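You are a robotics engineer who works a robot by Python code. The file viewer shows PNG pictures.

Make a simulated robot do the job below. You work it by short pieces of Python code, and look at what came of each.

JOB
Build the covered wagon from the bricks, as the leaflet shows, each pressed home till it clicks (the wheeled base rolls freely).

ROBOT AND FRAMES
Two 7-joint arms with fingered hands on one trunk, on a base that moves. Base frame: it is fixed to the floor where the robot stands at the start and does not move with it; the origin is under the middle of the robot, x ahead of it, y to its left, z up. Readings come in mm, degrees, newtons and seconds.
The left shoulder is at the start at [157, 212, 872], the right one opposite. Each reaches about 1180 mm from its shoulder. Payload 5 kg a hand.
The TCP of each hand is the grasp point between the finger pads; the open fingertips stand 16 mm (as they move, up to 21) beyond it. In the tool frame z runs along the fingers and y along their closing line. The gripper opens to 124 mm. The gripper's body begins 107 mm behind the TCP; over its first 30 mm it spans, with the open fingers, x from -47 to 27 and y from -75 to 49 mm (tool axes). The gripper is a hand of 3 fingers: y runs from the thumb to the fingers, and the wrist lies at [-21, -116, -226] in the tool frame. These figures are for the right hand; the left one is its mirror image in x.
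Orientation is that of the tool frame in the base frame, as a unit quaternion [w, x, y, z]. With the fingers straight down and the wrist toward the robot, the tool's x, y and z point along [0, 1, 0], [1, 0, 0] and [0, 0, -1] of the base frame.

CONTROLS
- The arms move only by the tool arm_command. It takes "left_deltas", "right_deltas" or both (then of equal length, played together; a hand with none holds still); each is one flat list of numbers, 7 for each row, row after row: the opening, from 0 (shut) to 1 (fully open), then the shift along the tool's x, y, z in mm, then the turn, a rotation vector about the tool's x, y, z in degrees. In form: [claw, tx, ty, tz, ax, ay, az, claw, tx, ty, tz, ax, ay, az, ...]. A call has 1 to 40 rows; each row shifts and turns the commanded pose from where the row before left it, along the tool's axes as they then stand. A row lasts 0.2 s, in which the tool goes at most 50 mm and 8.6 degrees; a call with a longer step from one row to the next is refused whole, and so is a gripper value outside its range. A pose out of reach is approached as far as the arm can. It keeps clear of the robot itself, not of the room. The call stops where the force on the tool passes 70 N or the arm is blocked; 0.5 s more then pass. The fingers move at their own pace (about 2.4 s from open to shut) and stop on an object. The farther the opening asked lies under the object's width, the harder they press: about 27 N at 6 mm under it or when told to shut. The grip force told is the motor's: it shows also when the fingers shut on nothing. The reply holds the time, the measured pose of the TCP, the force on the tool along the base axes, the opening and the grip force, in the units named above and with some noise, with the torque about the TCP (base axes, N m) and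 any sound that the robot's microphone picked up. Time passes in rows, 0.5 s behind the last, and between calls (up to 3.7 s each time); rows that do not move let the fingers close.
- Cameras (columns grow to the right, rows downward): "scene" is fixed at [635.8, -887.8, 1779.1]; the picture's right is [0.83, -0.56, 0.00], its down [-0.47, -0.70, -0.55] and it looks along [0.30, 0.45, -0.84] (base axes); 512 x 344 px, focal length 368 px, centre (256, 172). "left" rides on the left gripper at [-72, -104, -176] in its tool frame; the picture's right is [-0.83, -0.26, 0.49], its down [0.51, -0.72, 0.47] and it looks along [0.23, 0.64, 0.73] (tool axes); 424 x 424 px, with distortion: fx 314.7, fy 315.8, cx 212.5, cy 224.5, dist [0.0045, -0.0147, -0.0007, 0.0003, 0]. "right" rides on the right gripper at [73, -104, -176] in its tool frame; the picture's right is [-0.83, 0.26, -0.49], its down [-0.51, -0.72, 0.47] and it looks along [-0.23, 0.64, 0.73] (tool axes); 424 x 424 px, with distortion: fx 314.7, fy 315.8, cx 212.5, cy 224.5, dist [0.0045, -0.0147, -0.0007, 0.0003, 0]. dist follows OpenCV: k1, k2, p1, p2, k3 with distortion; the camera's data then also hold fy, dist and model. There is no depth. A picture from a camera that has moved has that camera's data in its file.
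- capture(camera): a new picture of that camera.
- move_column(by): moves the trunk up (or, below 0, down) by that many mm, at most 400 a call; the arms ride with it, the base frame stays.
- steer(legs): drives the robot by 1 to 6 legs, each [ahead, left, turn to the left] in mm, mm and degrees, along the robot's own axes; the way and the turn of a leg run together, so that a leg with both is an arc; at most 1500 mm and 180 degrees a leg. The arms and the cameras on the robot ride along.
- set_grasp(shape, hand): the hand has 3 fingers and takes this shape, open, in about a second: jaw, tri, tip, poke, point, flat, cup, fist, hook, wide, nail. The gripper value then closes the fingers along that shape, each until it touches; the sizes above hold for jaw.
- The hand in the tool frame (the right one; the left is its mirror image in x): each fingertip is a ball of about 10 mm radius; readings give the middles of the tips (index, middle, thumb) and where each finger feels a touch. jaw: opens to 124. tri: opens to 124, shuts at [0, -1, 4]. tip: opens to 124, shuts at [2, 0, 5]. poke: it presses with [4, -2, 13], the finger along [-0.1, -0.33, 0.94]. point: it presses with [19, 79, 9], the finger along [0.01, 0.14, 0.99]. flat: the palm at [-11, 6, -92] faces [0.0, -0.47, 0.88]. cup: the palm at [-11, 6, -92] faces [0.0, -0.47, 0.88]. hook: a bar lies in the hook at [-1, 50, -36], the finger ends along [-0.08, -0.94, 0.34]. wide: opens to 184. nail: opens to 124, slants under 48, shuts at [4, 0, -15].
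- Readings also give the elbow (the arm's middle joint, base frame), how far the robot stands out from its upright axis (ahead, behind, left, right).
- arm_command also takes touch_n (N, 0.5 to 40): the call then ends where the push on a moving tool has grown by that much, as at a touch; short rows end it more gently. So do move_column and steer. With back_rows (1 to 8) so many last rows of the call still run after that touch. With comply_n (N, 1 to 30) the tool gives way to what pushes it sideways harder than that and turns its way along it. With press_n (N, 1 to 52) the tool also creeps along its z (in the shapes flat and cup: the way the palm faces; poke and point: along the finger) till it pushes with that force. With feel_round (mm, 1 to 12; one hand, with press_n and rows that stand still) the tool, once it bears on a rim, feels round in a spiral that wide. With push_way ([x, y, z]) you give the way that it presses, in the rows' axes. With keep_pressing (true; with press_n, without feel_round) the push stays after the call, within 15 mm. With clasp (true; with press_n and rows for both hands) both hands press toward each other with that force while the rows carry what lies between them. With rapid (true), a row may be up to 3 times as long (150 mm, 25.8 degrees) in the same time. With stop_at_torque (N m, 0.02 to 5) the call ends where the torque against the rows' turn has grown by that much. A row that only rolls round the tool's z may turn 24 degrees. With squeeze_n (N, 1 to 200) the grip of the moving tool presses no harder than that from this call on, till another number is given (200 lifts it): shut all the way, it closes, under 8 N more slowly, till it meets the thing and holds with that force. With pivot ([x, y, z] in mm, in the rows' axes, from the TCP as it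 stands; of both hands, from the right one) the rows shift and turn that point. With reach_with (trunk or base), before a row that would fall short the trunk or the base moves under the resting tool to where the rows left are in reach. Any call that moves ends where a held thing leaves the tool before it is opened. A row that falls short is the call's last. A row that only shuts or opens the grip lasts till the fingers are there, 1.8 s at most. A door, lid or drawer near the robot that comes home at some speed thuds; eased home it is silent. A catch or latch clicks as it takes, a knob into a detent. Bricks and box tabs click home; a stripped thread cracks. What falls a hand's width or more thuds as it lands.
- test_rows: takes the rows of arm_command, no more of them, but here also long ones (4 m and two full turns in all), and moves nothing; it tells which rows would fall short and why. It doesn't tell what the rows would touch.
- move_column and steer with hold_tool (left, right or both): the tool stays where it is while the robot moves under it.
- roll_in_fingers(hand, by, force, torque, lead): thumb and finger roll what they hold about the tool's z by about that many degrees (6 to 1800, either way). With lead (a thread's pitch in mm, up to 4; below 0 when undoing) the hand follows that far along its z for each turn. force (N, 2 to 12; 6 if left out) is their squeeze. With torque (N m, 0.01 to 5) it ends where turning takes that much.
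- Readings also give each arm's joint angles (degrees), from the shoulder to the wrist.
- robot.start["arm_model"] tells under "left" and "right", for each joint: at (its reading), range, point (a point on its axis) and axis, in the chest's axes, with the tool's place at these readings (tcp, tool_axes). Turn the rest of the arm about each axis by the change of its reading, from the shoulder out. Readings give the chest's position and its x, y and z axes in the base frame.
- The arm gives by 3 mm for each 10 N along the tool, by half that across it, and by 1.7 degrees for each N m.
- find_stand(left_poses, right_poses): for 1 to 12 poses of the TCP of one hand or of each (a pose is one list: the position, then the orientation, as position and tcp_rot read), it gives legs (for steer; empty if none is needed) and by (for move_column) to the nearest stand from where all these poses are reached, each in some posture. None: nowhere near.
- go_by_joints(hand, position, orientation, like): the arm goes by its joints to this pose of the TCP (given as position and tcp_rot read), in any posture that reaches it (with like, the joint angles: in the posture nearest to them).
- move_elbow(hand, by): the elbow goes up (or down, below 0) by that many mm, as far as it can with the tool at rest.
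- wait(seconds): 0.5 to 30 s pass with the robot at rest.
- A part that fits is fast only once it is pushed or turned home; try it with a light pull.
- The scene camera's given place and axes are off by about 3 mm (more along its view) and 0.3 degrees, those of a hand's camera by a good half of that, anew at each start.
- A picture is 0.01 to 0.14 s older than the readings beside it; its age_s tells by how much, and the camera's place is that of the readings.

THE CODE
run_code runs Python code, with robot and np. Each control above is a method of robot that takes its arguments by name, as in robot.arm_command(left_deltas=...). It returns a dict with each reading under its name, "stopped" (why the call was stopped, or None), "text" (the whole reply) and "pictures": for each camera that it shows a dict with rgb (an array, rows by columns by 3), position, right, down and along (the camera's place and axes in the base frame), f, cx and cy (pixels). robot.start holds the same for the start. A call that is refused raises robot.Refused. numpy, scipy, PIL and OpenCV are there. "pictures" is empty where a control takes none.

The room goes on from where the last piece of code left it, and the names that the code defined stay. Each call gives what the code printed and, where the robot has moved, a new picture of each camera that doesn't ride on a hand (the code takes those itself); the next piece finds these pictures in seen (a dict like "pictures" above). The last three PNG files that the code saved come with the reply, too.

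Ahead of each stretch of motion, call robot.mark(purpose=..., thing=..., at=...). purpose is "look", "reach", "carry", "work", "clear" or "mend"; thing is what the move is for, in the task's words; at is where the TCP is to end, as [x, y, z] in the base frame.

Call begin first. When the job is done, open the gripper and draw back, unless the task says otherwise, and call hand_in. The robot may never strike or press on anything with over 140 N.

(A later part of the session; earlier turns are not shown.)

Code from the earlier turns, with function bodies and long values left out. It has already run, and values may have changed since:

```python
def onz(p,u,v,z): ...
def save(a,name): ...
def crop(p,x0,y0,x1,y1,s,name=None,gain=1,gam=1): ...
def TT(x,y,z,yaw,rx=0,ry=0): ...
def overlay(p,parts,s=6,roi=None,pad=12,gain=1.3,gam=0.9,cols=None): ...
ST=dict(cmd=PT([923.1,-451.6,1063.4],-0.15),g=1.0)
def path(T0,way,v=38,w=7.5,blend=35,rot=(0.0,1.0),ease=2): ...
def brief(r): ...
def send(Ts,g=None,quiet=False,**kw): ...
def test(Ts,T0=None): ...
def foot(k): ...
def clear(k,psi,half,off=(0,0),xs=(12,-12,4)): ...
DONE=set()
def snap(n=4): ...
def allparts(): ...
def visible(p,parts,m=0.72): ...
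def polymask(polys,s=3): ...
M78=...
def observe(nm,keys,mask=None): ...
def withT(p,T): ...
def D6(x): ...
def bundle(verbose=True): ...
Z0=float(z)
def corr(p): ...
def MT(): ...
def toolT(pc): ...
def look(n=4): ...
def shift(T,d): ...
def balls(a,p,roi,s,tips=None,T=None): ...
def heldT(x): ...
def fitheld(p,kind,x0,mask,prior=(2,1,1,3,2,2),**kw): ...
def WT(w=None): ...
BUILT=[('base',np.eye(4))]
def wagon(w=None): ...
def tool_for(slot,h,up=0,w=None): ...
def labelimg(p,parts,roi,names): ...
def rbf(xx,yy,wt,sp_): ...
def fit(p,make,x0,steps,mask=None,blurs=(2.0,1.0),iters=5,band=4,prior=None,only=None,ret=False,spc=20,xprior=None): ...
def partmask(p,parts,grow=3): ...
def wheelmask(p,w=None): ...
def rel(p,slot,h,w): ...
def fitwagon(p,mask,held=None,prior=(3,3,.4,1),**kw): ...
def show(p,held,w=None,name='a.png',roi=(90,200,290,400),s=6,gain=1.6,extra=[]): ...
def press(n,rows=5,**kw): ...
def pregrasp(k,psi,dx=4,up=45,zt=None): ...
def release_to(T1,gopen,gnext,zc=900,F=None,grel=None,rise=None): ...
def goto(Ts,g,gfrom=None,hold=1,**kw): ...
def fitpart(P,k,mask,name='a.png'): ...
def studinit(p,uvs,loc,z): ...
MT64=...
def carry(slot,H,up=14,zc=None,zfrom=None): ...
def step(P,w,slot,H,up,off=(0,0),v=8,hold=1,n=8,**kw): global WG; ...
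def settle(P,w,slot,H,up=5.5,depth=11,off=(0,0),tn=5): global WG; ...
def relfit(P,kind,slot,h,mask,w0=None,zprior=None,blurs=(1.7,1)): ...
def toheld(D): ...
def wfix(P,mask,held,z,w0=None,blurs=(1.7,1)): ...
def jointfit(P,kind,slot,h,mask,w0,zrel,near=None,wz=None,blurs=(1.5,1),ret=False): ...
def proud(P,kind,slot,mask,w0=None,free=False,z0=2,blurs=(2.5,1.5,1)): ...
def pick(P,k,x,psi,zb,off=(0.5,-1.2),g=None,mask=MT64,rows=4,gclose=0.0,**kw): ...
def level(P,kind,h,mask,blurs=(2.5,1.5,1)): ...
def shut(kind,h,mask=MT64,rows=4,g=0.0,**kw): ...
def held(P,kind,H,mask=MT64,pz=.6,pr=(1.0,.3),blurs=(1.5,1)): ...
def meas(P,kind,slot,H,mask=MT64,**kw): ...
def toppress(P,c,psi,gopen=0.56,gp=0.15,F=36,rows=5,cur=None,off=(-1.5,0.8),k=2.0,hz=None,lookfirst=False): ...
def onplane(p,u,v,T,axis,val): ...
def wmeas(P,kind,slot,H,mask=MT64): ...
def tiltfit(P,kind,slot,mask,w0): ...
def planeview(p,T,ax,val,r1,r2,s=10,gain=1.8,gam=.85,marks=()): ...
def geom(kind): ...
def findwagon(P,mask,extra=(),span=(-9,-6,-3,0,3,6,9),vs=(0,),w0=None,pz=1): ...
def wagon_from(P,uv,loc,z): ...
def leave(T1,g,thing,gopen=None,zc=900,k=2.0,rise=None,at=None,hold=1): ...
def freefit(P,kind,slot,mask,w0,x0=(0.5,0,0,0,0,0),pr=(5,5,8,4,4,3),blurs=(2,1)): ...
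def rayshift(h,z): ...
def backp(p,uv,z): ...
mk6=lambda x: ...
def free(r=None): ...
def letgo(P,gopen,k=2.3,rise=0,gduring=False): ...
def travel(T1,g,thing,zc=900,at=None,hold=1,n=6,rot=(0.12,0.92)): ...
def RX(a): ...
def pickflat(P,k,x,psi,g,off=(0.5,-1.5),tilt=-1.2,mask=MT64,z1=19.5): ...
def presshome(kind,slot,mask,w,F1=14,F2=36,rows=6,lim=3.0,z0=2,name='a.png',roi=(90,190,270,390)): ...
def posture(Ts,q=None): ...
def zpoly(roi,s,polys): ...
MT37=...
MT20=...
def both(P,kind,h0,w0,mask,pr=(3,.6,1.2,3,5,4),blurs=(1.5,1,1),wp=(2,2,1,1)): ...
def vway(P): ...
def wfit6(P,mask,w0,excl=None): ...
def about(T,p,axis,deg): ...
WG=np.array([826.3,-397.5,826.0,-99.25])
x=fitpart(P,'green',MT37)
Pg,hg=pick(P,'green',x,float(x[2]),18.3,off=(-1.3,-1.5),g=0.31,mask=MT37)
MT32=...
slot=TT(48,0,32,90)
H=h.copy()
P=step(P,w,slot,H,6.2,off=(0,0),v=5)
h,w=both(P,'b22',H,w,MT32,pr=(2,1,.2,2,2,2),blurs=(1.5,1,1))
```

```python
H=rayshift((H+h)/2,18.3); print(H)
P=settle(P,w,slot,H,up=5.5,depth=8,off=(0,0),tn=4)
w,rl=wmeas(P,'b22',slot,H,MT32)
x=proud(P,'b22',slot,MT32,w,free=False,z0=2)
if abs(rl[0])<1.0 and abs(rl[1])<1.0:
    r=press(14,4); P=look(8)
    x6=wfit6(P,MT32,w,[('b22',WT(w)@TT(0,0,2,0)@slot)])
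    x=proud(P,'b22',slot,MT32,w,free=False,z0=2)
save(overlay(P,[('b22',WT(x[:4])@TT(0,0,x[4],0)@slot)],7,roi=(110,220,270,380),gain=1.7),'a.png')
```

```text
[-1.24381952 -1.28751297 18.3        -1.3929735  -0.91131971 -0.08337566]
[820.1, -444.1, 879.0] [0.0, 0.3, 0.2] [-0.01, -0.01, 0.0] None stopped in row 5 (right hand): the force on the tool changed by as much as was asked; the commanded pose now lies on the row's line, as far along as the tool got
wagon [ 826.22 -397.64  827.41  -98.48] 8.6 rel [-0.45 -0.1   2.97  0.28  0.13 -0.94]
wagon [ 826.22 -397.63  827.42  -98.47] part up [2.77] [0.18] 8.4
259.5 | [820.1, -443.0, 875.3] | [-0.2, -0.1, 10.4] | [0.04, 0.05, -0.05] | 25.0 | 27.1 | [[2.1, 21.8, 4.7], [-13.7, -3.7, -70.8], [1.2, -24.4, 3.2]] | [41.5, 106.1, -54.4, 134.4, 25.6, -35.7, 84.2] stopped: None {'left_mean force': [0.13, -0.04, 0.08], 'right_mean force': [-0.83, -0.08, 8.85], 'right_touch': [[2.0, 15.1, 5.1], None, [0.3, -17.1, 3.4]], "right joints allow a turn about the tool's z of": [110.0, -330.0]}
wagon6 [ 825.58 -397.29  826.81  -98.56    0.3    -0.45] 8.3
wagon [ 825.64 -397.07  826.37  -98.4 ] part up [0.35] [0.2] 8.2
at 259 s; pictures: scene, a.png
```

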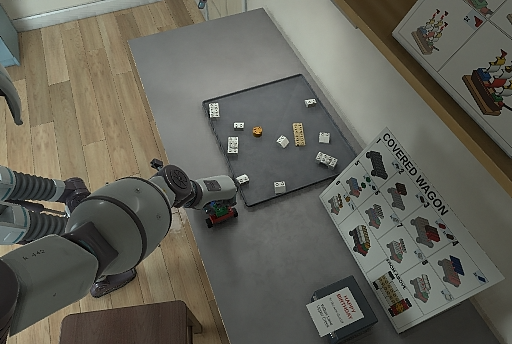

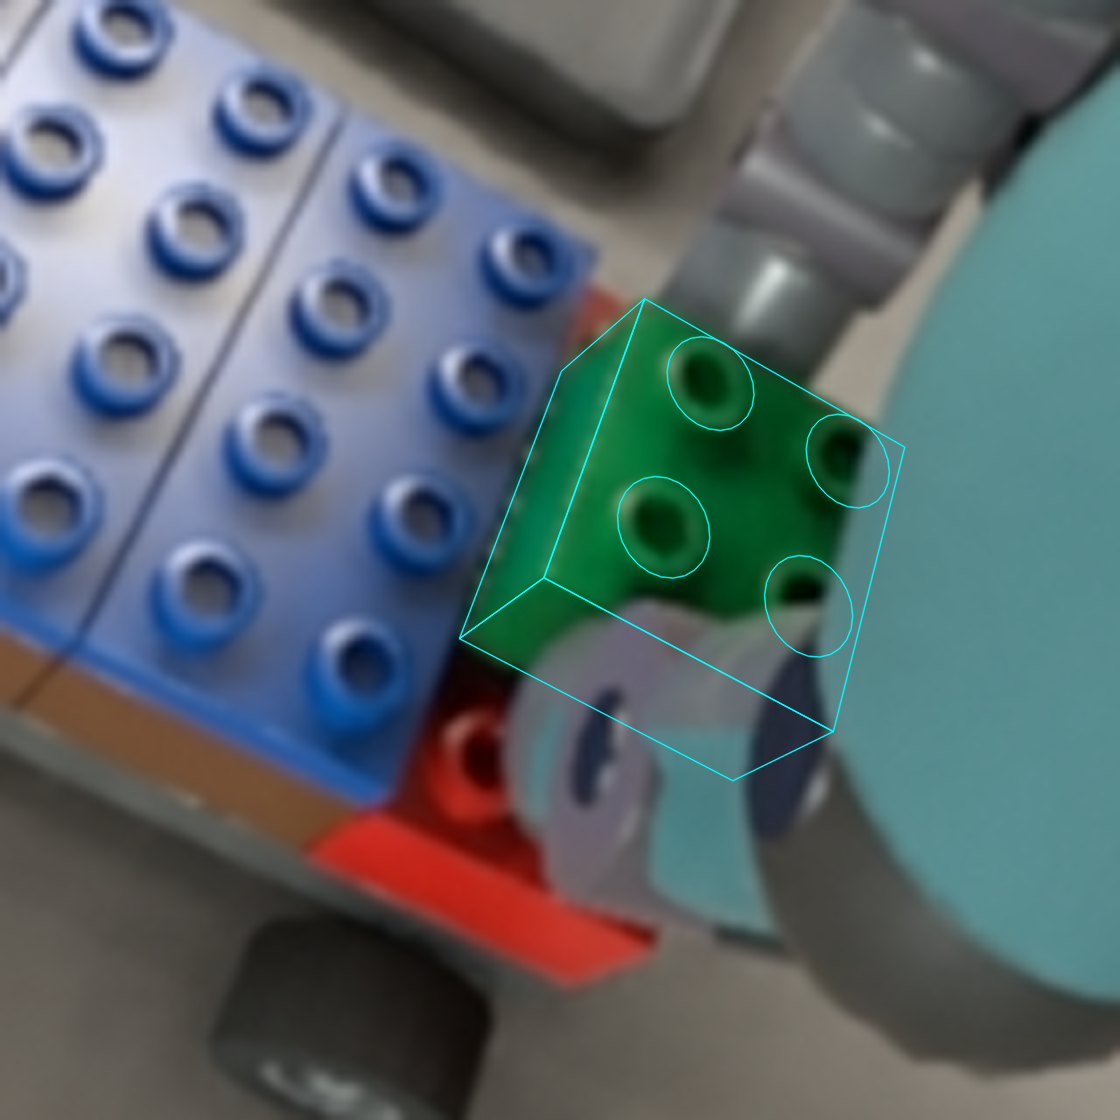

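```python
r=press(20,4); P=look(8)
x6=wfit6(P,MT32,w,[('b22',WT(w)@slot)])
x=proud(P,'b22',slot,MT32,w,free=False,z0=0.3)
save(overlay(P,[('b22',WT(x[:4])@TT(0,0,x[4],0)@slot)],7,roi=(110,220,270,380),gain=1.7),'a.png')
```

```text
260.6 | [819.9, -443.7, 874.1] | [0.1, 1.0, 20.0] | [0.02, 0.0, -0.06] | 25.6 | 26.9 | [[2.1, 21.8, 4.7], [-13.7, -3.7, -70.8], [1.2, -24.4, 3.2]] | [41.5, 105.9, -54.6, 134.2, 25.2, -35.6, 84.4] stopped: None {'left_mean force': [-0.15, -0.19, -0.01], 'right_mean force': [-1.52, -0.03, 16.39], 'right_touch': [[1.9, 14.5, 4.4], None, [1.5, -17.4, 3.2]], "right joints allow a turn about the tool's z of": [110.0, -330.0], 'heard': 'click'}
wagon6 [ 825.52 -397.01  826.71  -98.59    0.36   -0.3 ] 8.1
wagon [ 825.35 -396.82  826.61  -98.49] part up [-0.46] [0.15] 8.1
at 261 s; pictures: scene, a.png
```

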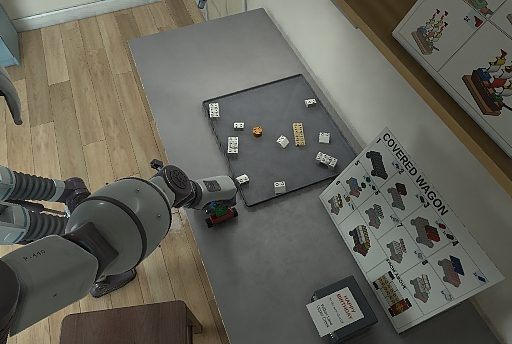

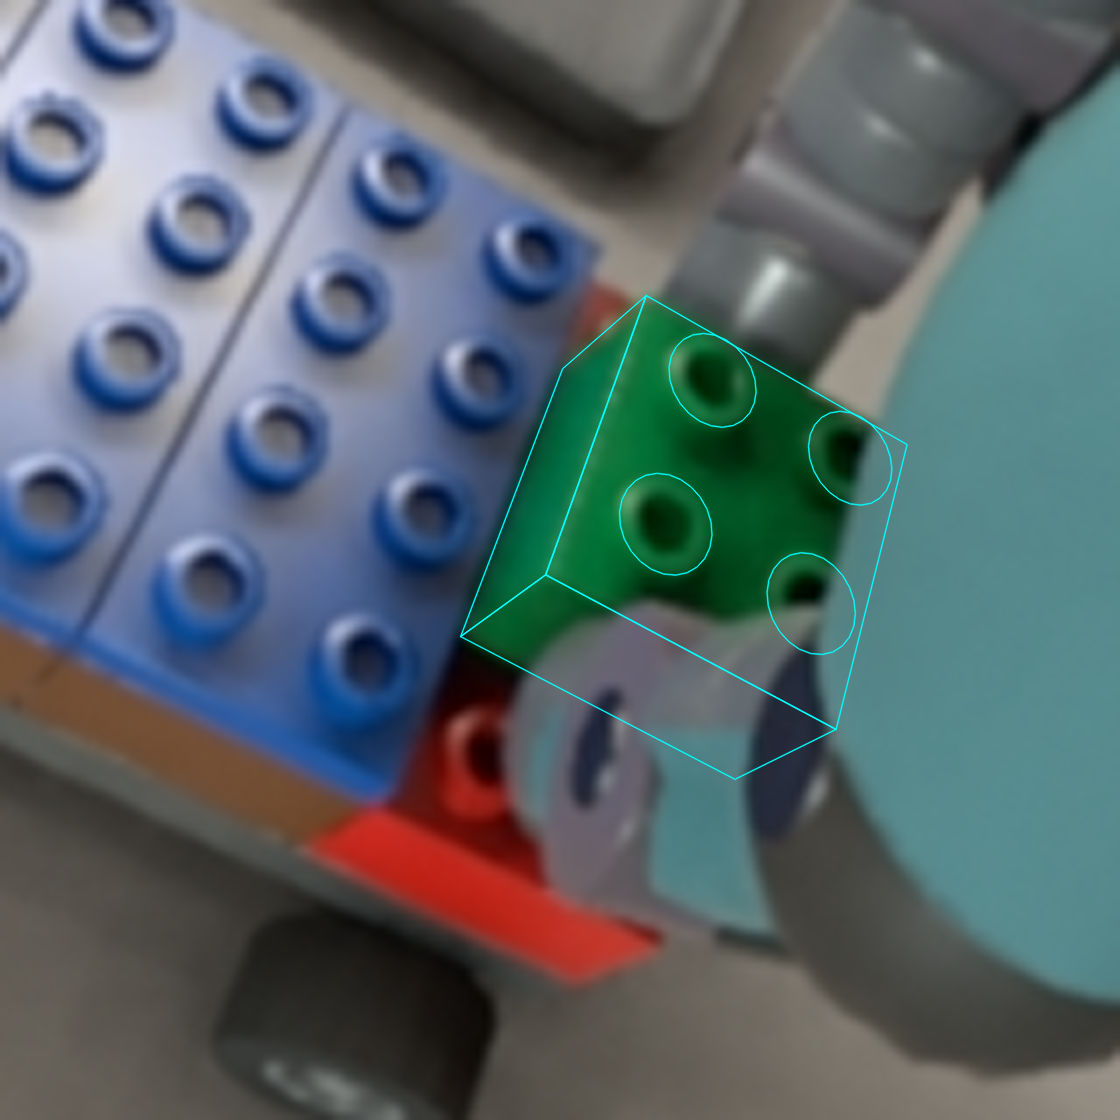

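```python
BUILT.append(('b22',slot)); DONE.add('green'); WG=x[:4].copy(); WG[2]=826.2
print(clear('arch2',55,37,xs=(0,0,0)))
letgo(P,0.3)
P=travel(pregrasp('arch2',55.3,-0.5,up=40),0.58,'white arch',zc=915)
x=fitpart(P,'arch2',M78)
save(crop(P,0,0,424,424,2,gain=1.4),'b.png')
```

```text
[('i', np.float64(17.9), 's4'), ('m', np.float64(17.9), 's4'), ('t', np.float64(61.7), 's6')]
letgo [820.1, -443.9, 874.4] [0.3, 0.7, 0.1] 39.2 None None
None None None [-0.7, 0.3, -0.1] [49.6, 59.7, -31.1, 113.0, 77.2, -63.5, -22.0] aim [ 982.5 -244.9  863.4   55.3    0.     0. ] is [ 979.6 -246.3  863.7   55.4    0.3    0.5]
arch2 [ 982.1 -244.6   55.3] -> [ 982.78 -245.18   55.83] [0.04 0.04 0.1 ] 8.7
at 266 s; pictures: scene, a.png, b.png
```

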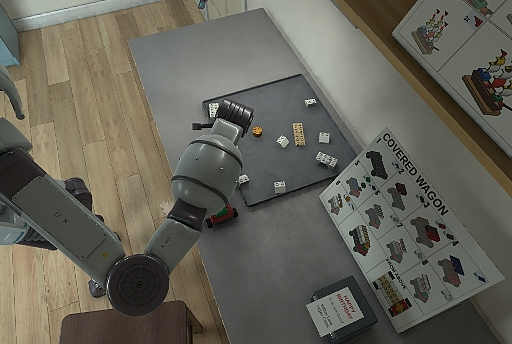

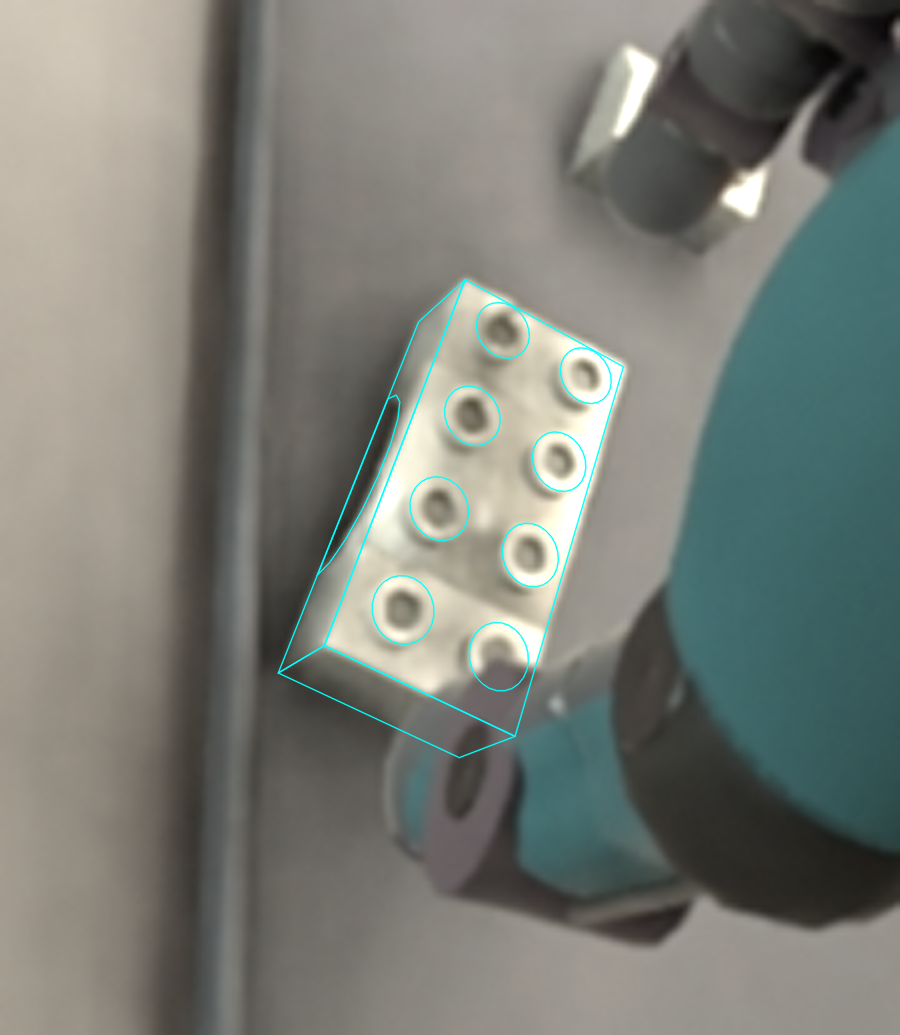

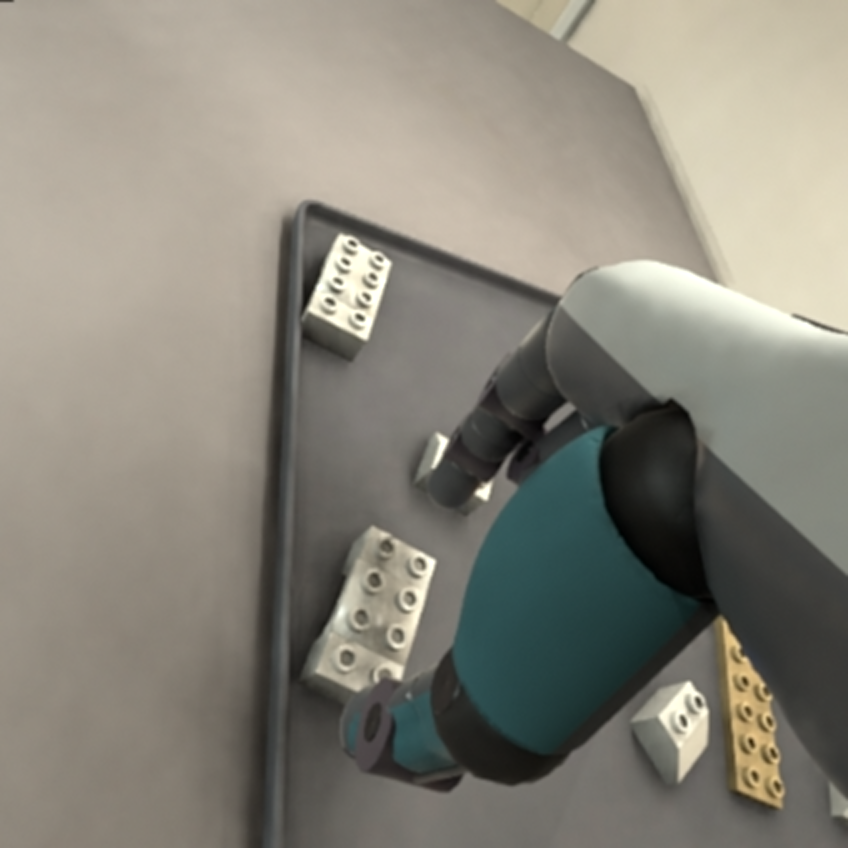

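```python
RIM={k:[np.ravel(onz(P,u/2-.25,v/2-.25,Z0+9))[:2].round(1) for u,v in pts] for k,pts in {'front':[(298,225),(285,530),(272,840)],'left':[(320,209),(440,254),(550,298)]}.items()}; print(RIM)
Pg,hg=pick(P,'arch2',x,float(x[2]),18.5,off=(0.3,-1.5),g=0.55,mask=MT64)
assert abs(hg[0]-0.3)<2.5 and abs(hg[1]+1.5)<3.5
r=send([ST['cmd']]*4,g=0.0); P=look(8)
h1=level(P,'arch',hg,MT64)
save(overlay(P,[('arch',toolT(P)@heldT(h1))],5,pad=45,gain=1.3),'a.png')
```

```text
{'front': [array([992.4, -31.8]), array([ 954.4, -205.6]), array([ 931.8, -308.7])], 'left': [array([1008.7,  -15.3]), array([1086.2,  -31.1]), array([1171.3,  -51.3])]}
down [0.5, 0.5, -0.3] [[0.7, 44.5, 5.0], [-13.4, -3.9, -55.6], [0.0, -44.7, 2.4]]
on tray: by height [ 0.89 -0.9  17.61 -0.06 -0.11 -0.1 ] 8.8 by scale [ 0.96 -1.01 17.46 -0.09 -0.11 -0.1 ] 8.9
268.6 | [984.5, -244.0, 822.2] | [-0.8, -0.5, -0.6] | [-0.01, 0.02, -0.03] | 55.3 | 26.4 | [[0.6, 37.4, 4.5], [-13.4, -3.6, -67.7], [0.3, -39.1, 2.1]] | [47.7, 57.8, -32.5, 110.3, 75.1, -60.8, -24.9] stopped: None {'left_mean force': [-0.05, 0.23, 0.14], 'right_mean force': [0.18, 0.0, -0.14], 'right_touch': [[1.1, 32.7, 5.1], None, [-0.3, -32.0, 3.1]], "right joints allow a turn about the tool's z of": [110.0, -170.0]}
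on tray: by height [ 1.33  0.69 17.22  1.49  0.03 -0.2 ] 8.6 by scale [ 1.15  0.99 17.77  1.56  0.03 -0.2 ] 8.5
at 269 s; pictures: scene, a.png
```

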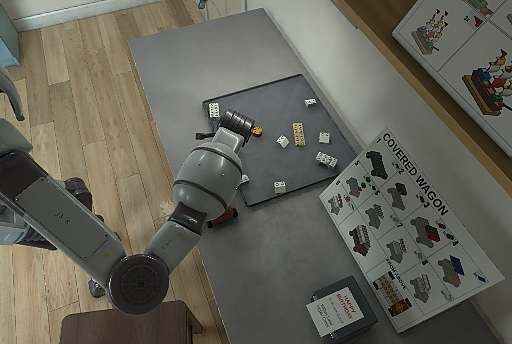

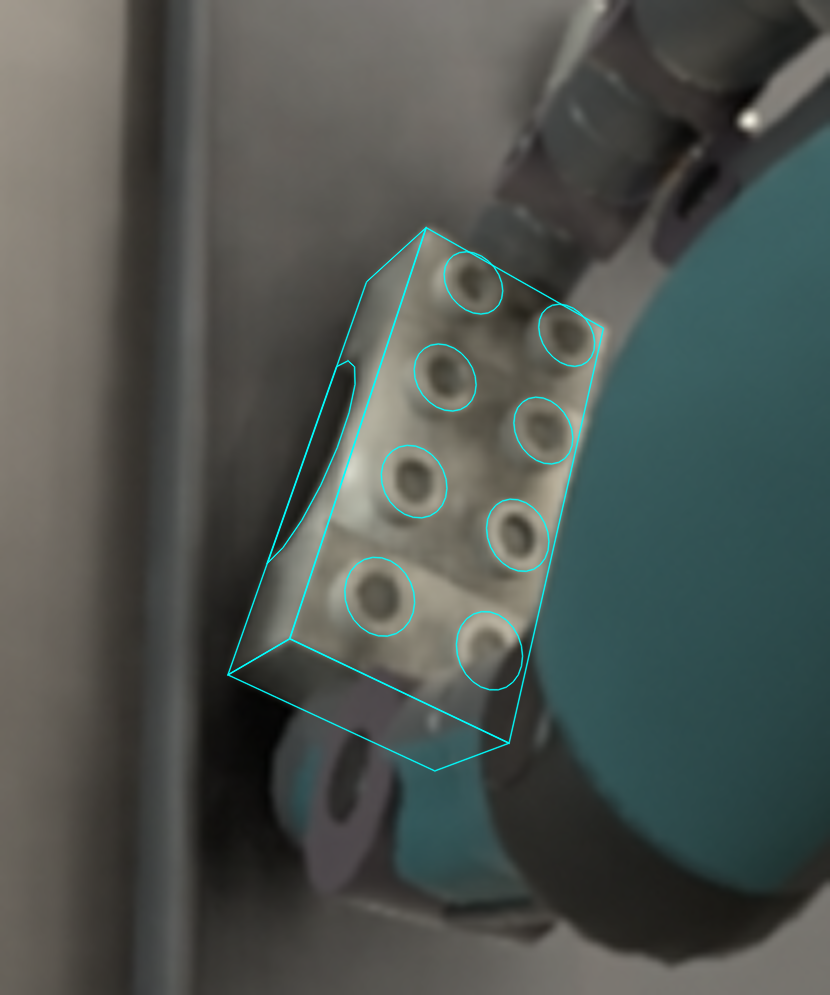

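```python
H=h1.copy(); H[4:]=0
slot=TT(16,0,32,90)
P=carry(TT(-4.5,0,0,0)@slot,H,up=12)
assert ST['r']['stopped'] is None
h,w=both(P,'arch',H,WG,MT64,pr=(2,2,.3,3,2,1.5),blurs=(2.5,1.5,1),wp=(4,4,1,2))
save(overlay(P,wagon(w)[5:7]+[('arch',toolT(P)@heldT(h))],5,roi=(40,170,280,410),gain=1.3),'a.png')
```

```text
271.7 | [823.9, -406.9, 884.3] | [-0.5, -0.9, 0.0] | [0.03, -0.01, 0.01] | 55.0 | 27.2 | [[0.6, 37.4, 4.5], [-13.1, -3.1, -70.2], [1.2, -38.2, 3.8]] | [30.2, 104.9, -41.4, 138.2, 25.2, -43.9, 88.7] stopped: None {'right_touch': [[1.4, 32.0, 5.3], None, [0.6, -32.1, 3.7]], "right joints allow a turn about the tool's z of": [70.0, -360.0]}
aim [ 822.62 -409.28  887.7   -10.01    0.      0.  ] is [ 823.94 -407.73  884.94   -9.75   -0.24   -0.12]
wagon [ 824.36 -397.55  825.97  -98.48] held [ 1.37  0.38 17.43  0.14 -0.81  0.24] [0.06 0.12 0.17 0.11 0.18 0.2 ] 9.8 rel [-7.19  1.56  9.55 -0.01 -0.93 -1.13]
at 272 s; pictures: scene, a.png
```

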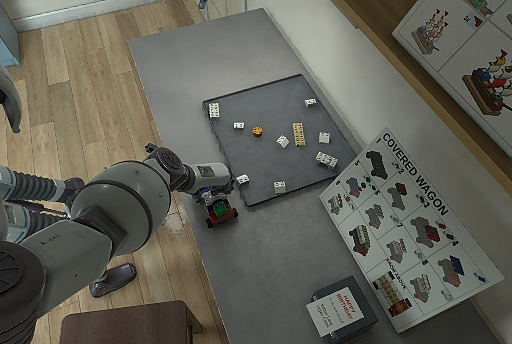

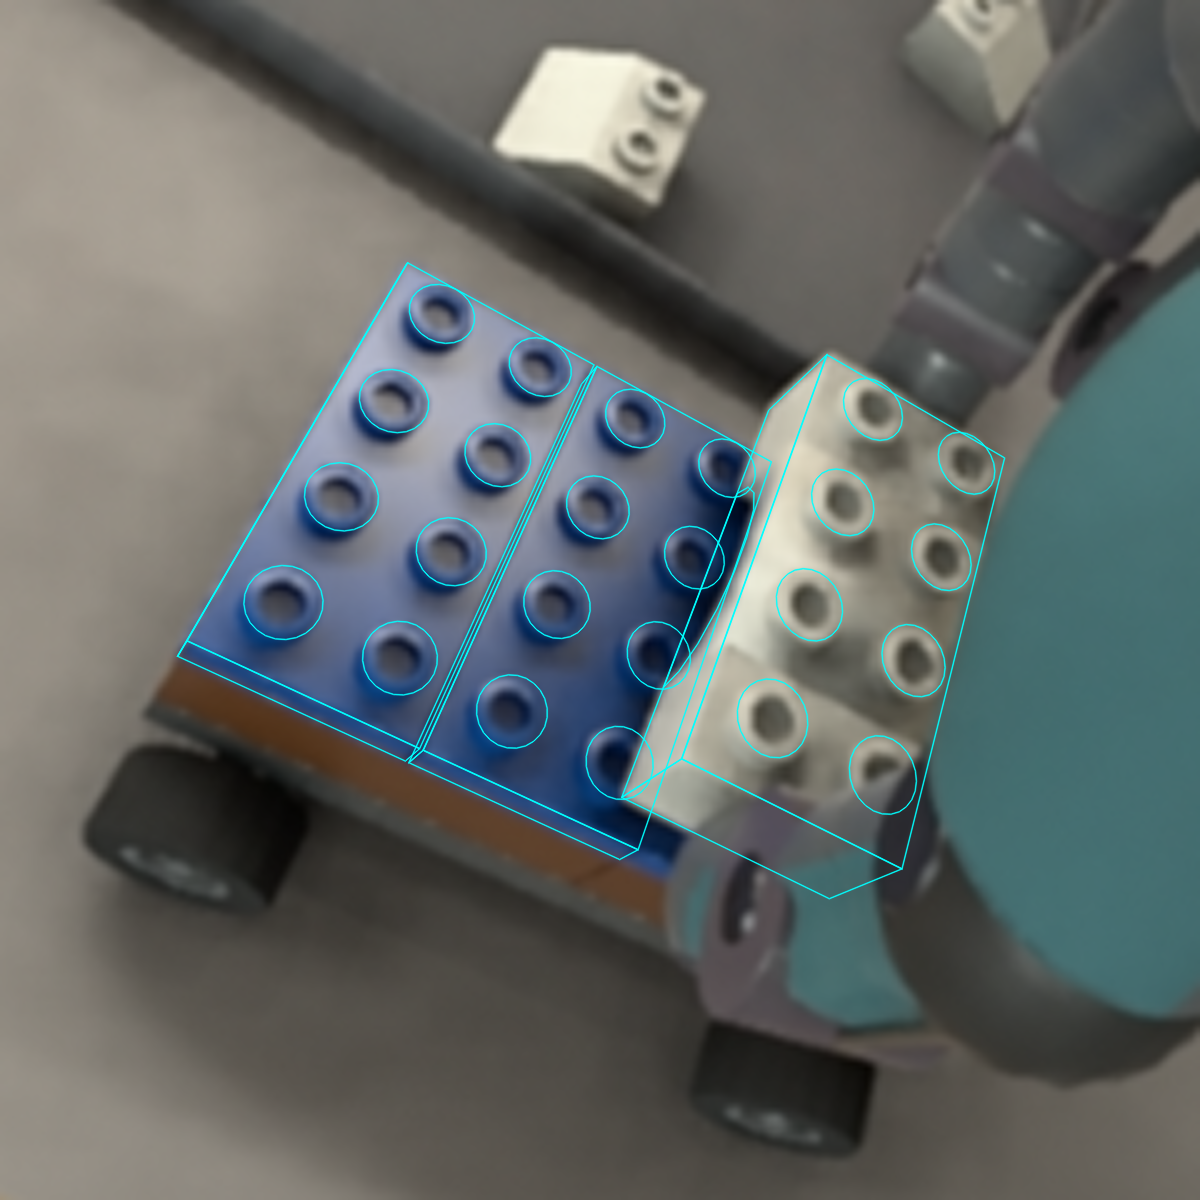

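```python
def place(P,kind,slot,H,w,mask,off=(-1.0,0),fin=(-0.1,0),up1=6.5,pr=(2,1,.2,2,1.5,1.5),F1=12,roi=(90,190,280,390),tn=4,refit=True,tol=1.1):
    P=step(P,w,slot,H,up1,off=off,v=5)
    if refit: h,w=both(P,kind,H,w,mask,pr=pr); H=(H+h)/2
    else: w,_=wmeas(P,kind,slot,H,mask)
    rl=rel(P,slot,H,w)
    assert abs(rl[0]-off[0])<2.6 and abs(rl[1]-off[1])<2.6 and abs(ST['r']['right_contact_force'][2])<3, rl
    P=settle(P,w,slot,H,up=min(5.6,max(rl[2],5.0)),depth=8,off=fin,tn=tn)
    w,rl=wmeas(P,kind,slot,H,mask); x=proud(P,kind,slot,mask,w,free=False,z0=2); heard=ST['r'].get('heard')
    if abs(rl[0])<tol and abs(rl[1])<tol and F1:
        r=press(F1,4); P=look(8); heard=r.get('heard'); x=proud(P,kind,slot,mask,w,free=False,z0=min(x[4],2))
    save(overlay(P,[(kind,WT(x[:4])@TT(0,0,x[4],0)@slot)],6,roi=roi,gain=1.3),'a.png')
    return P,x,H,heard
H=h.copy(); H[1]-=0.2
P,x,H,heard=place(P,'arch',slot,H,w,MT64)
```

```text
272.6 | [822.3, -414.5, 883.8] | [0.1, -1.1, -0.7] | [-0.01, -0.02, -0.04] | 55.0 | 26.9 | [[0.6, 37.4, 4.5], [-13.1, -3.1, -70.2], [1.2, -38.2, 3.8]] | [30.8, 106.3, -43.3, 137.2, 23.9, -40.0, 89.6] stopped: None {'right_touch': [[0.8, 31.9, 5.2], None, [1.0, -31.3, 4.0]], "right joints allow a turn about the tool's z of": [110.0, -330.0]}
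wagon [ 824.51 -397.81  826.29  -98.57] held [ 1.35  0.62 17.5   0.19 -0.8  -0.22] [0.08 0.11 0.13 0.09 0.19 0.21] 9.5 rel [-0.96  0.57  8.04  0.55  0.12  0.04]
[823.3, -414.4, 877.0] [0.0, -0.4, -0.3] [-0.02, 0.04, 0.0] None stopped in row 5 (right hand): the force on the tool changed by as much as was asked; the commanded pose now lies on the row's line, as far along as the tool got
wagon [ 825.91 -398.03  825.59  -98.81] 7.8 rel [0.13 0.41 2.45 0.23 0.09 0.22]
wagon [ 825.88 -397.98  825.72  -98.78] part up [2.92] [0.09] 9.4
275.3 | [823.3, -413.3, 874.3] | [-0.7, -0.4, 8.5] | [0.05, 0.06, 0.03] | 54.9 | 27.3 | [[0.6, 37.4, 4.5], [-13.1, -3.1, -70.2], [1.2, -38.2, 3.8]] | [30.5, 105.1, -43.8, 136.6, 22.9, -40.1, 89.6] stopped: None {'left_mean force': [-0.16, 0.05, 0.2], 'right_mean force': [-0.8, 0.01, 6.86], 'right_touch': [[0.5, 31.9, 4.4], None, [0.1, -31.6, 4.5]], "right joints allow a turn about the tool's z of": [110.0, -330.0], 'heard': 'click'}
wagon [ 825.28 -396.36  825.3   -98.56] part up [-0.37] [0.1] 9.6
at 275 s; pictures: scene, a.png
```

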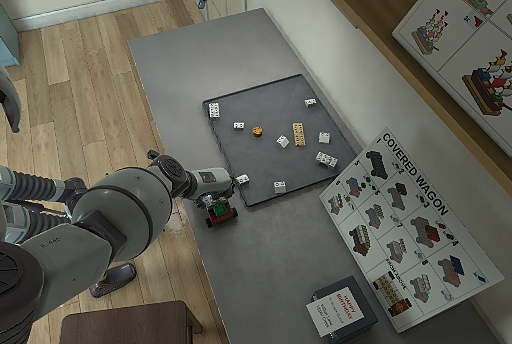

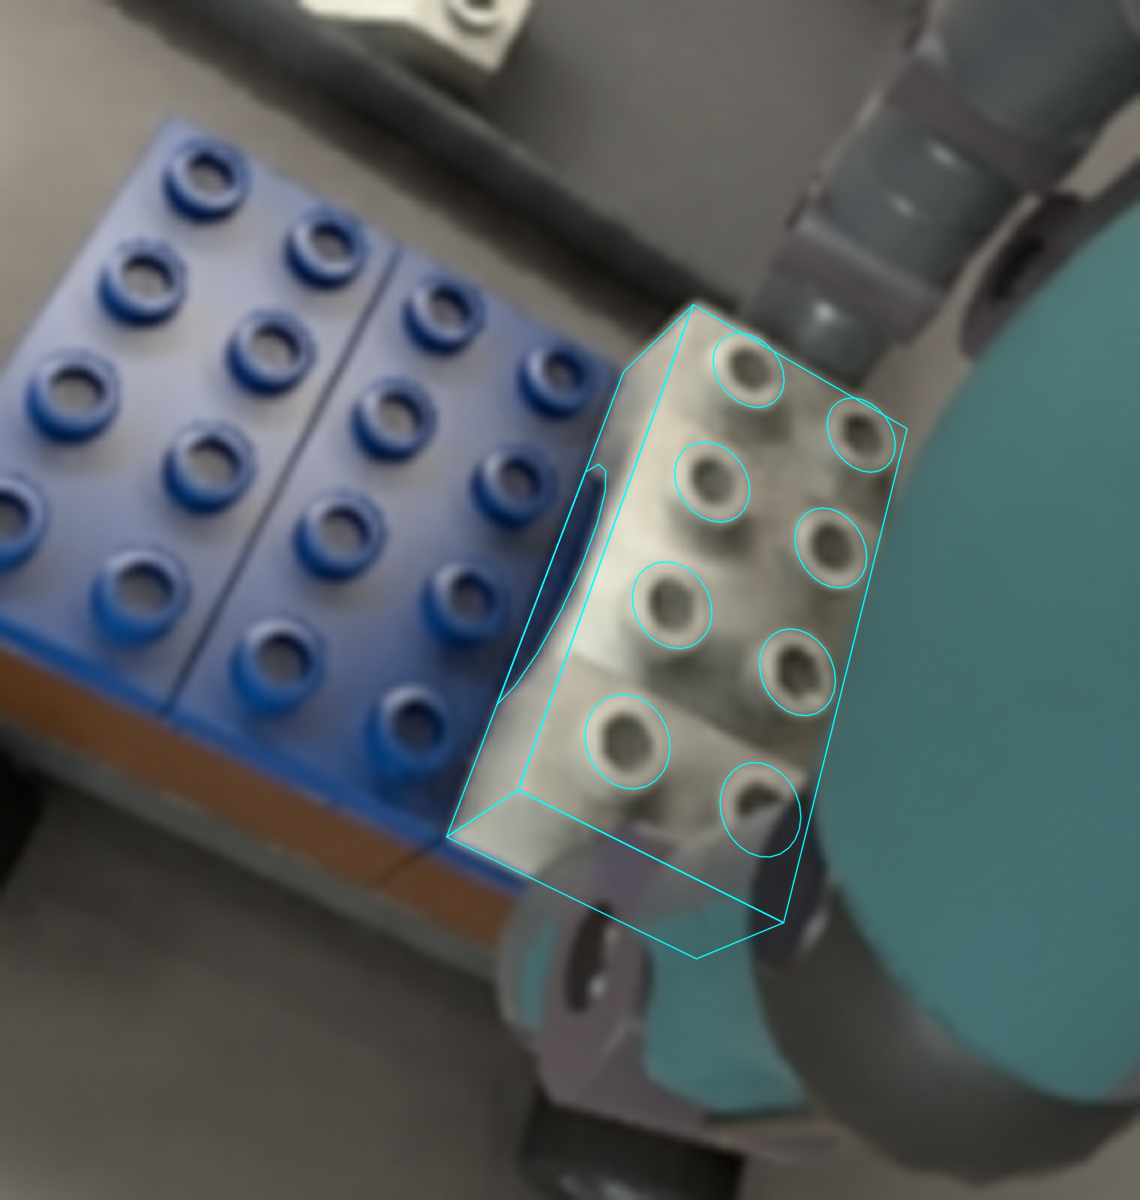

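```python
BUILT.append(('arch',slot)); DONE.add('arch2'); WG=x[:4].copy(); WG[2]=825.8
letgo(P,0.56)
P=travel(pregrasp('arch1',63,-0.5,up=40),0.56,'white arch',zc=920)
x=fitpart(P,'arch1',M78)
```

```text
letgo [822.5, -414.8, 874.3] [0.5, -0.2, 0.8] 70.8 None None
None None None [0.1, 0.3, -0.5] [60.8, 42.1, -42.1, 110.0, 66.9, -70.7, -16.8] aim [1009.5  -77.8  863.4   63.     0.     0. ] is [1010.3  -78.5  860.5   63.     0.2    0.6]
arch1 [1009.   -77.5   62.7] -> [1008.95  -77.38   62.82] [0.04 0.04 0.11] 9.6
at 281 s; pictures: scene, a.png
```

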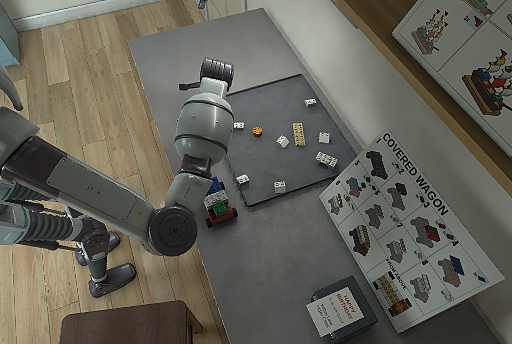

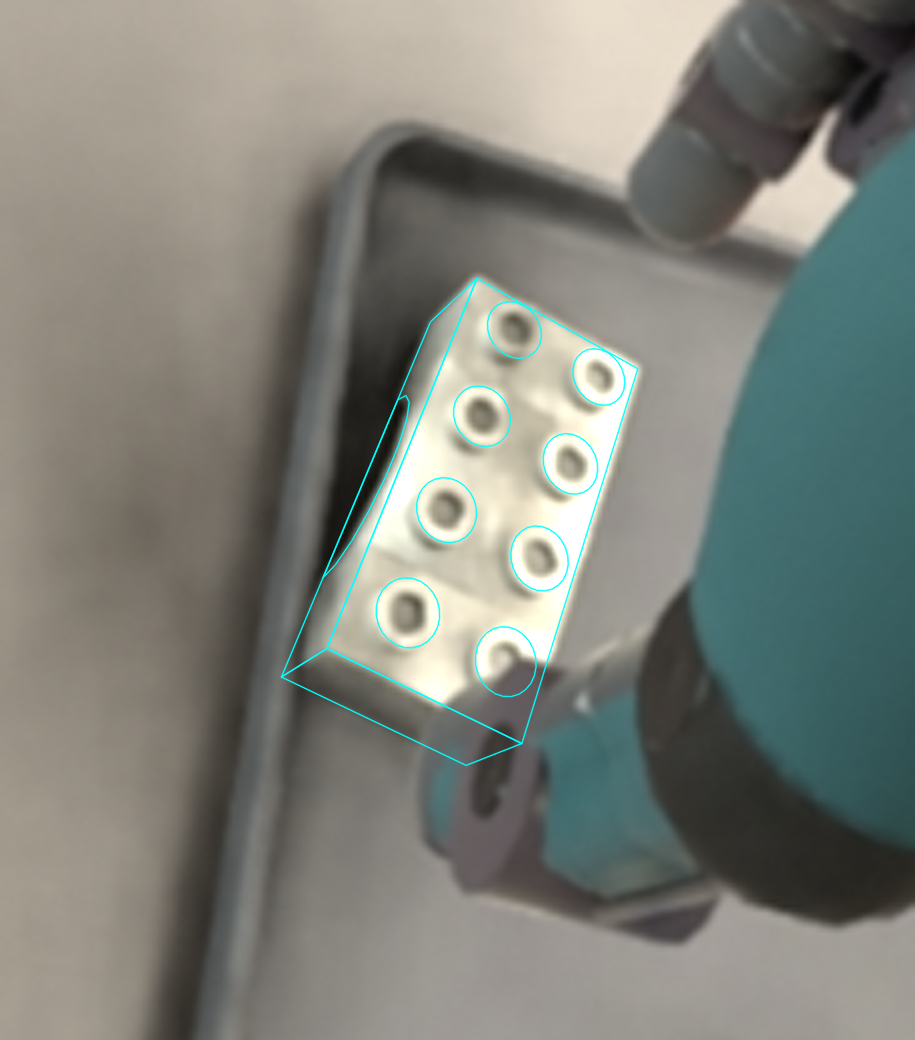

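```python
Pg,hg=pick(P,'arch1',x,float(x[2]),18.8,off=(0.5,-0.5),g=0.53,mask=MT64)
assert abs(hg[0]-0.5)<2.5 and abs(hg[1]+0.5)<3.5 and abs(ST['r']['right_contact_force'][2])<4
r=send([ST['cmd']]*4,g=0.0); P=look(8)
h1=level(P,'arch',hg,MT64)
assert 46<r['right_grip_width']<60 and r['right_finger_force']>20
H=h1.copy(); H[4:]=0
slot=TT(-16,0,32,90)
P=carry(TT(-4.0,0,0,0)@slot,H,up=13)
assert ST['r']['stopped'] is None
h,w=both(P,'arch',H,WG,MT64,pr=(2,2,.3,3,2,1.5),blurs=(2.5,1.5,1),wp=(4,4,1,2))
save(overlay(P,wagon(w)[5:6]+wagon(w)[-1:]+[('arch',toolT(P)@heldT(h))],5,roi=(60,170,300,410),gain=1.3),'a.png')
```

```text
down [0.4, 0.5, -0.4] [[-0.4, 43.2, 4.6], [-12.5, -3.2, -55.6], [-0.3, -43.8, 3.7]]
on tray: by height [ 0.36  0.9  18.96  0.31  0.29 -0.27] 10.4 by scale [ 0.49  0.63 18.5   0.11  0.29 -0.27] 10.3
284.0 | [1010.8, -78.9, 823.1] | [0.1, -0.2, 0.0] | [-0.01, 0.0, 0.01] | 55.2 | 27.1 | [[0.8, 37.9, 5.2], [-13.0, -5.1, -69.0], [0.0, -39.7, 4.0]] | [58.3, 41.8, -43.1, 108.7, 64.4, -67.7, -18.2] stopped: None {'left_mean force': [-0.02, 0.06, 0.14], 'right_mean force': [-0.06, -0.03, -0.02], 'right_touch': [[1.2, 32.3, 4.9], None, [-0.1, -32.5, 3.2]], "right joints allow a turn about the tool's z of": [150.0, -180.0]}
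on tray: by height [ 0.81  1.02 18.89  0.54  0.25 -0.26] 10.9 by scale [ 1.12  0.52 18.04  0.52  0.25 -0.26] 10.9
287.9 | [827.0, -378.3, 890.4] | [0.3, -0.5, -0.7] | [0.02, 0.01, -0.02] | 55.1 | 27.2 | [[0.8, 37.9, 5.2], [-13.2, -2.0, -71.2], [0.0, -39.7, 4.0]] | [22.1, 103.9, -31.7, 140.6, 25.5, -48.2, 90.2] stopped: None {'right_touch': [[1.8, 31.1, 5.3], None, [-0.5, -32.7, 3.0]], "right joints allow a turn about the tool's z of": [60.0, -340.0]}
aim [ 827.34 -377.42  889.27   -9.09    0.      0.  ] is [ 826.14 -377.6   890.16   -9.35   -0.22   -0.15]
wagon [ 825.97 -397.41  824.28  -99.31] held [ 0.57  0.65 18.41  0.59 -0.65 -0.19] [0.08 0.11 0.14 0.09 0.21 0.21] 10.6 rel [-4.1  -2.32 15.47  0.41 -0.8   0.55]
at 288 s; pictures: scene, a.png
```

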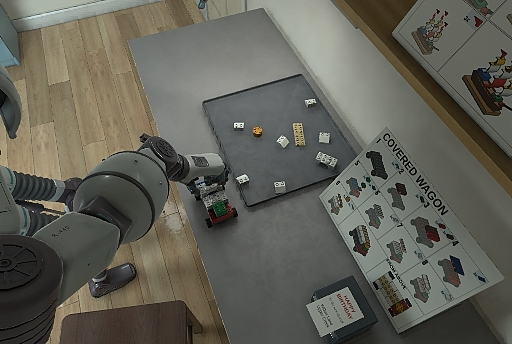

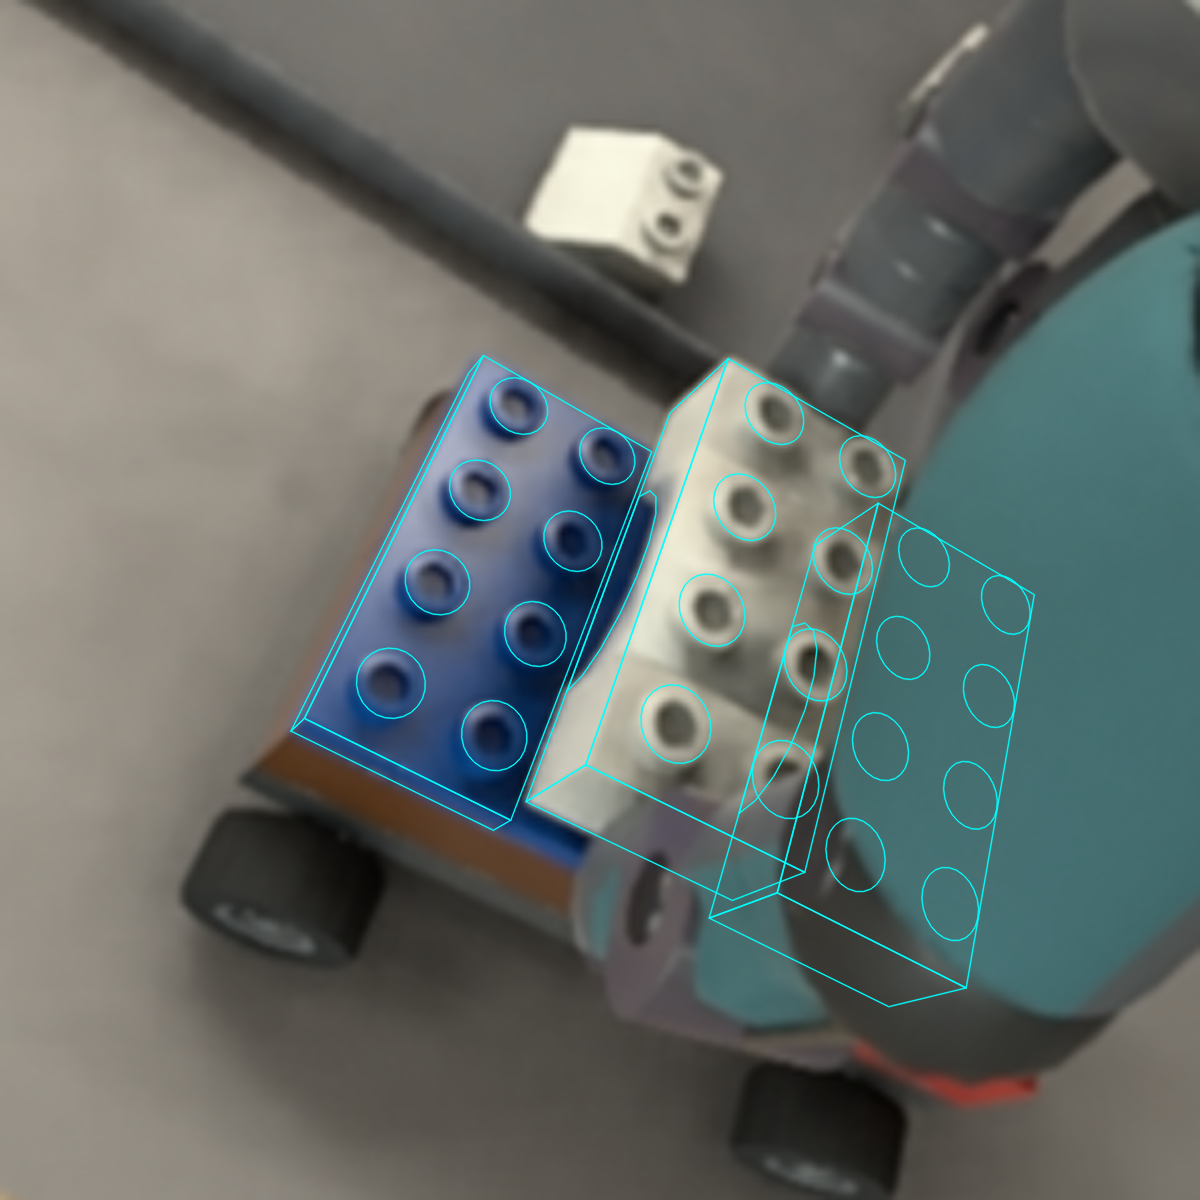

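```python
H=rayshift(h,17.7)
P,x,H,heard=place(P,'arch',slot,H,w,MT64,F1=14)
print(heard)
```

```text
289.1 | [828.5, -381.9, 880.5] | [-0.4, -0.5, 1.1] | [0.02, 0.01, 0.0] | 55.1 | 26.6 | [[0.8, 37.9, 5.2], [-13.2, -2.0, -71.2], [0.0, -39.7, 4.0]] | [21.7, 102.8, -32.2, 139.4, 25.0, -47.6, 90.2] stopped: None {'right_touch': [[1.4, 32.9, 5.8], None, [0.6, -31.8, 3.8]], "right joints allow a turn about the tool's z of": [70.0, -340.0]}
wagon [ 825.94 -398.27  824.94  -99.33] held [ 0.71  0.26 17.75  0.58 -0.88 -0.13] [0.07 0.12 0.13 0.11 0.2  0.2 ] 10.2 rel [-1.04  0.2   5.53  0.04 -0.43  0.08]
[829.0, -382.3, 880.4] [0.3, -1.0, 0.7] [-0.04, -0.01, 0.02] None stopped in row 4 (right hand): the force on the tool changed by as much as was asked; the commanded pose now lies on the row's line, as far along as the tool got
wagon [ 824.96 -399.46  825.55  -99.18] 7.7 rel [-2.22  0.86  5.27 -0.08  0.27 -0.02]
wagon [ 824.85 -399.18  826.    -99.25] part up [0.48] [0.17] 13.8
None
at 290 s; pictures: scene, a.png
```

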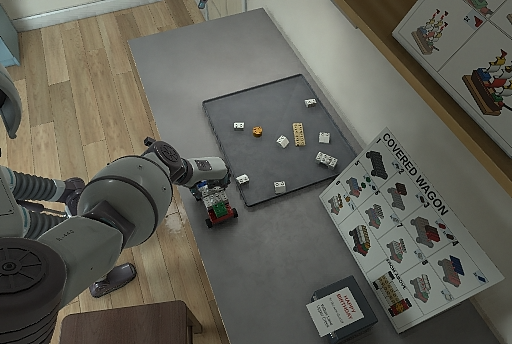

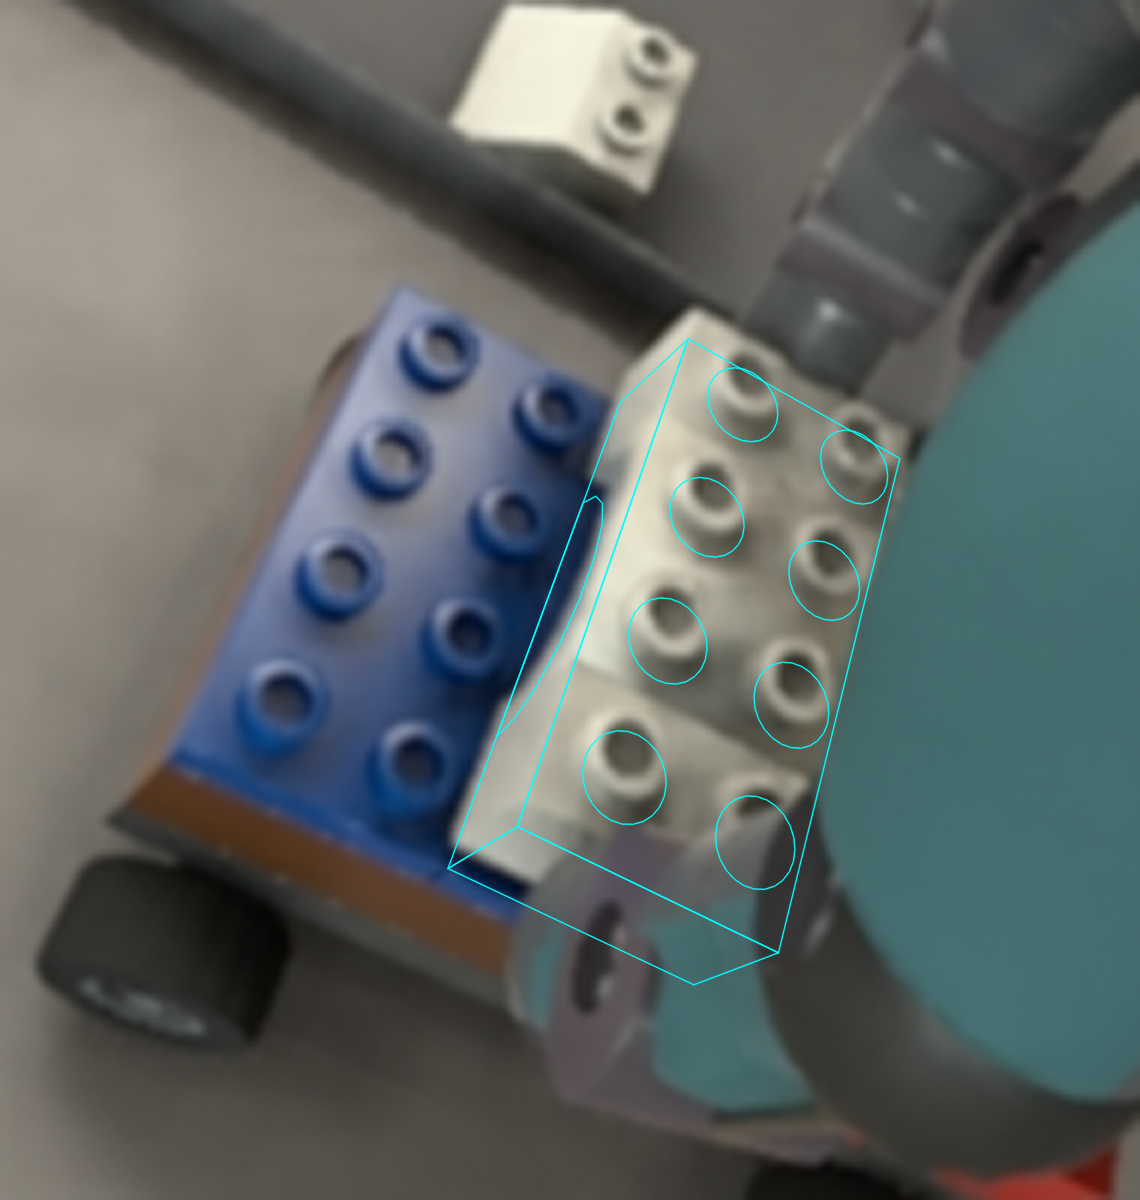

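```python
w,rl=wmeas(P,'arch',slot,H,MT64)
P=step(P,w,slot,H,6.0,off=(-0.7,0),v=1.2)
w,rl=wmeas(P,'arch',slot,H,MT64)
assert abs(rl[0]+.5)<1.3 and abs(rl[1])<1.3
P=settle(P,w,slot,H,up=5.0,depth=8,off=(min(-0.4,max(rl[0],-0.7)) if rl[0]<-0.2 else rl[0],0),tn=4)
w,rl=wmeas(P,'arch',slot,H,MT64); x=proud(P,'arch',slot,MT64,w,free=False,z0=3)
save(overlay(P,[('arch',WT(x[:4])@TT(0,0,x[4],0)@slot)],6,roi=(90,190,280,390),gain=1.3),'a.png')
```

```text
wagon [ 824.96 -399.46  825.55  -99.18] 7.7 rel [-2.22  0.86  5.27 -0.08  0.27 -0.02]
291.3 | [828.5, -383.5, 880.0] | [0.1, -0.2, -0.4] | [-0.02, -0.04, -0.01] | 55.3 | 27.1 | [[0.8, 37.9, 5.2], [-13.2, -2.0, -71.2], [0.0, -39.7, 4.0]] | [22.2, 103.6, -33.1, 139.0, 25.1, -45.9, 90.8] stopped: None {'right_touch': [[1.7, 31.9, 4.5], None, [0.0, -32.3, 3.1]], "right joints allow a turn about the tool's z of": [70.0, -340.0]}
wagon [ 825.07 -400.97  824.71  -99.28] 7.7 rel [-2.1   0.08  5.25 -0.14  0.24  0.05]
Traceback (most recent call last):
  File "code159", line 4, in <module>
    assert abs(rl[0]+.5)<1.3 and abs(rl[1])<1.3
           ^^^^^^^^^^^^^^^^^^^^^^^^^^^^^^^^^^^^
AssertionError
at 291 s; pictures: scene
```

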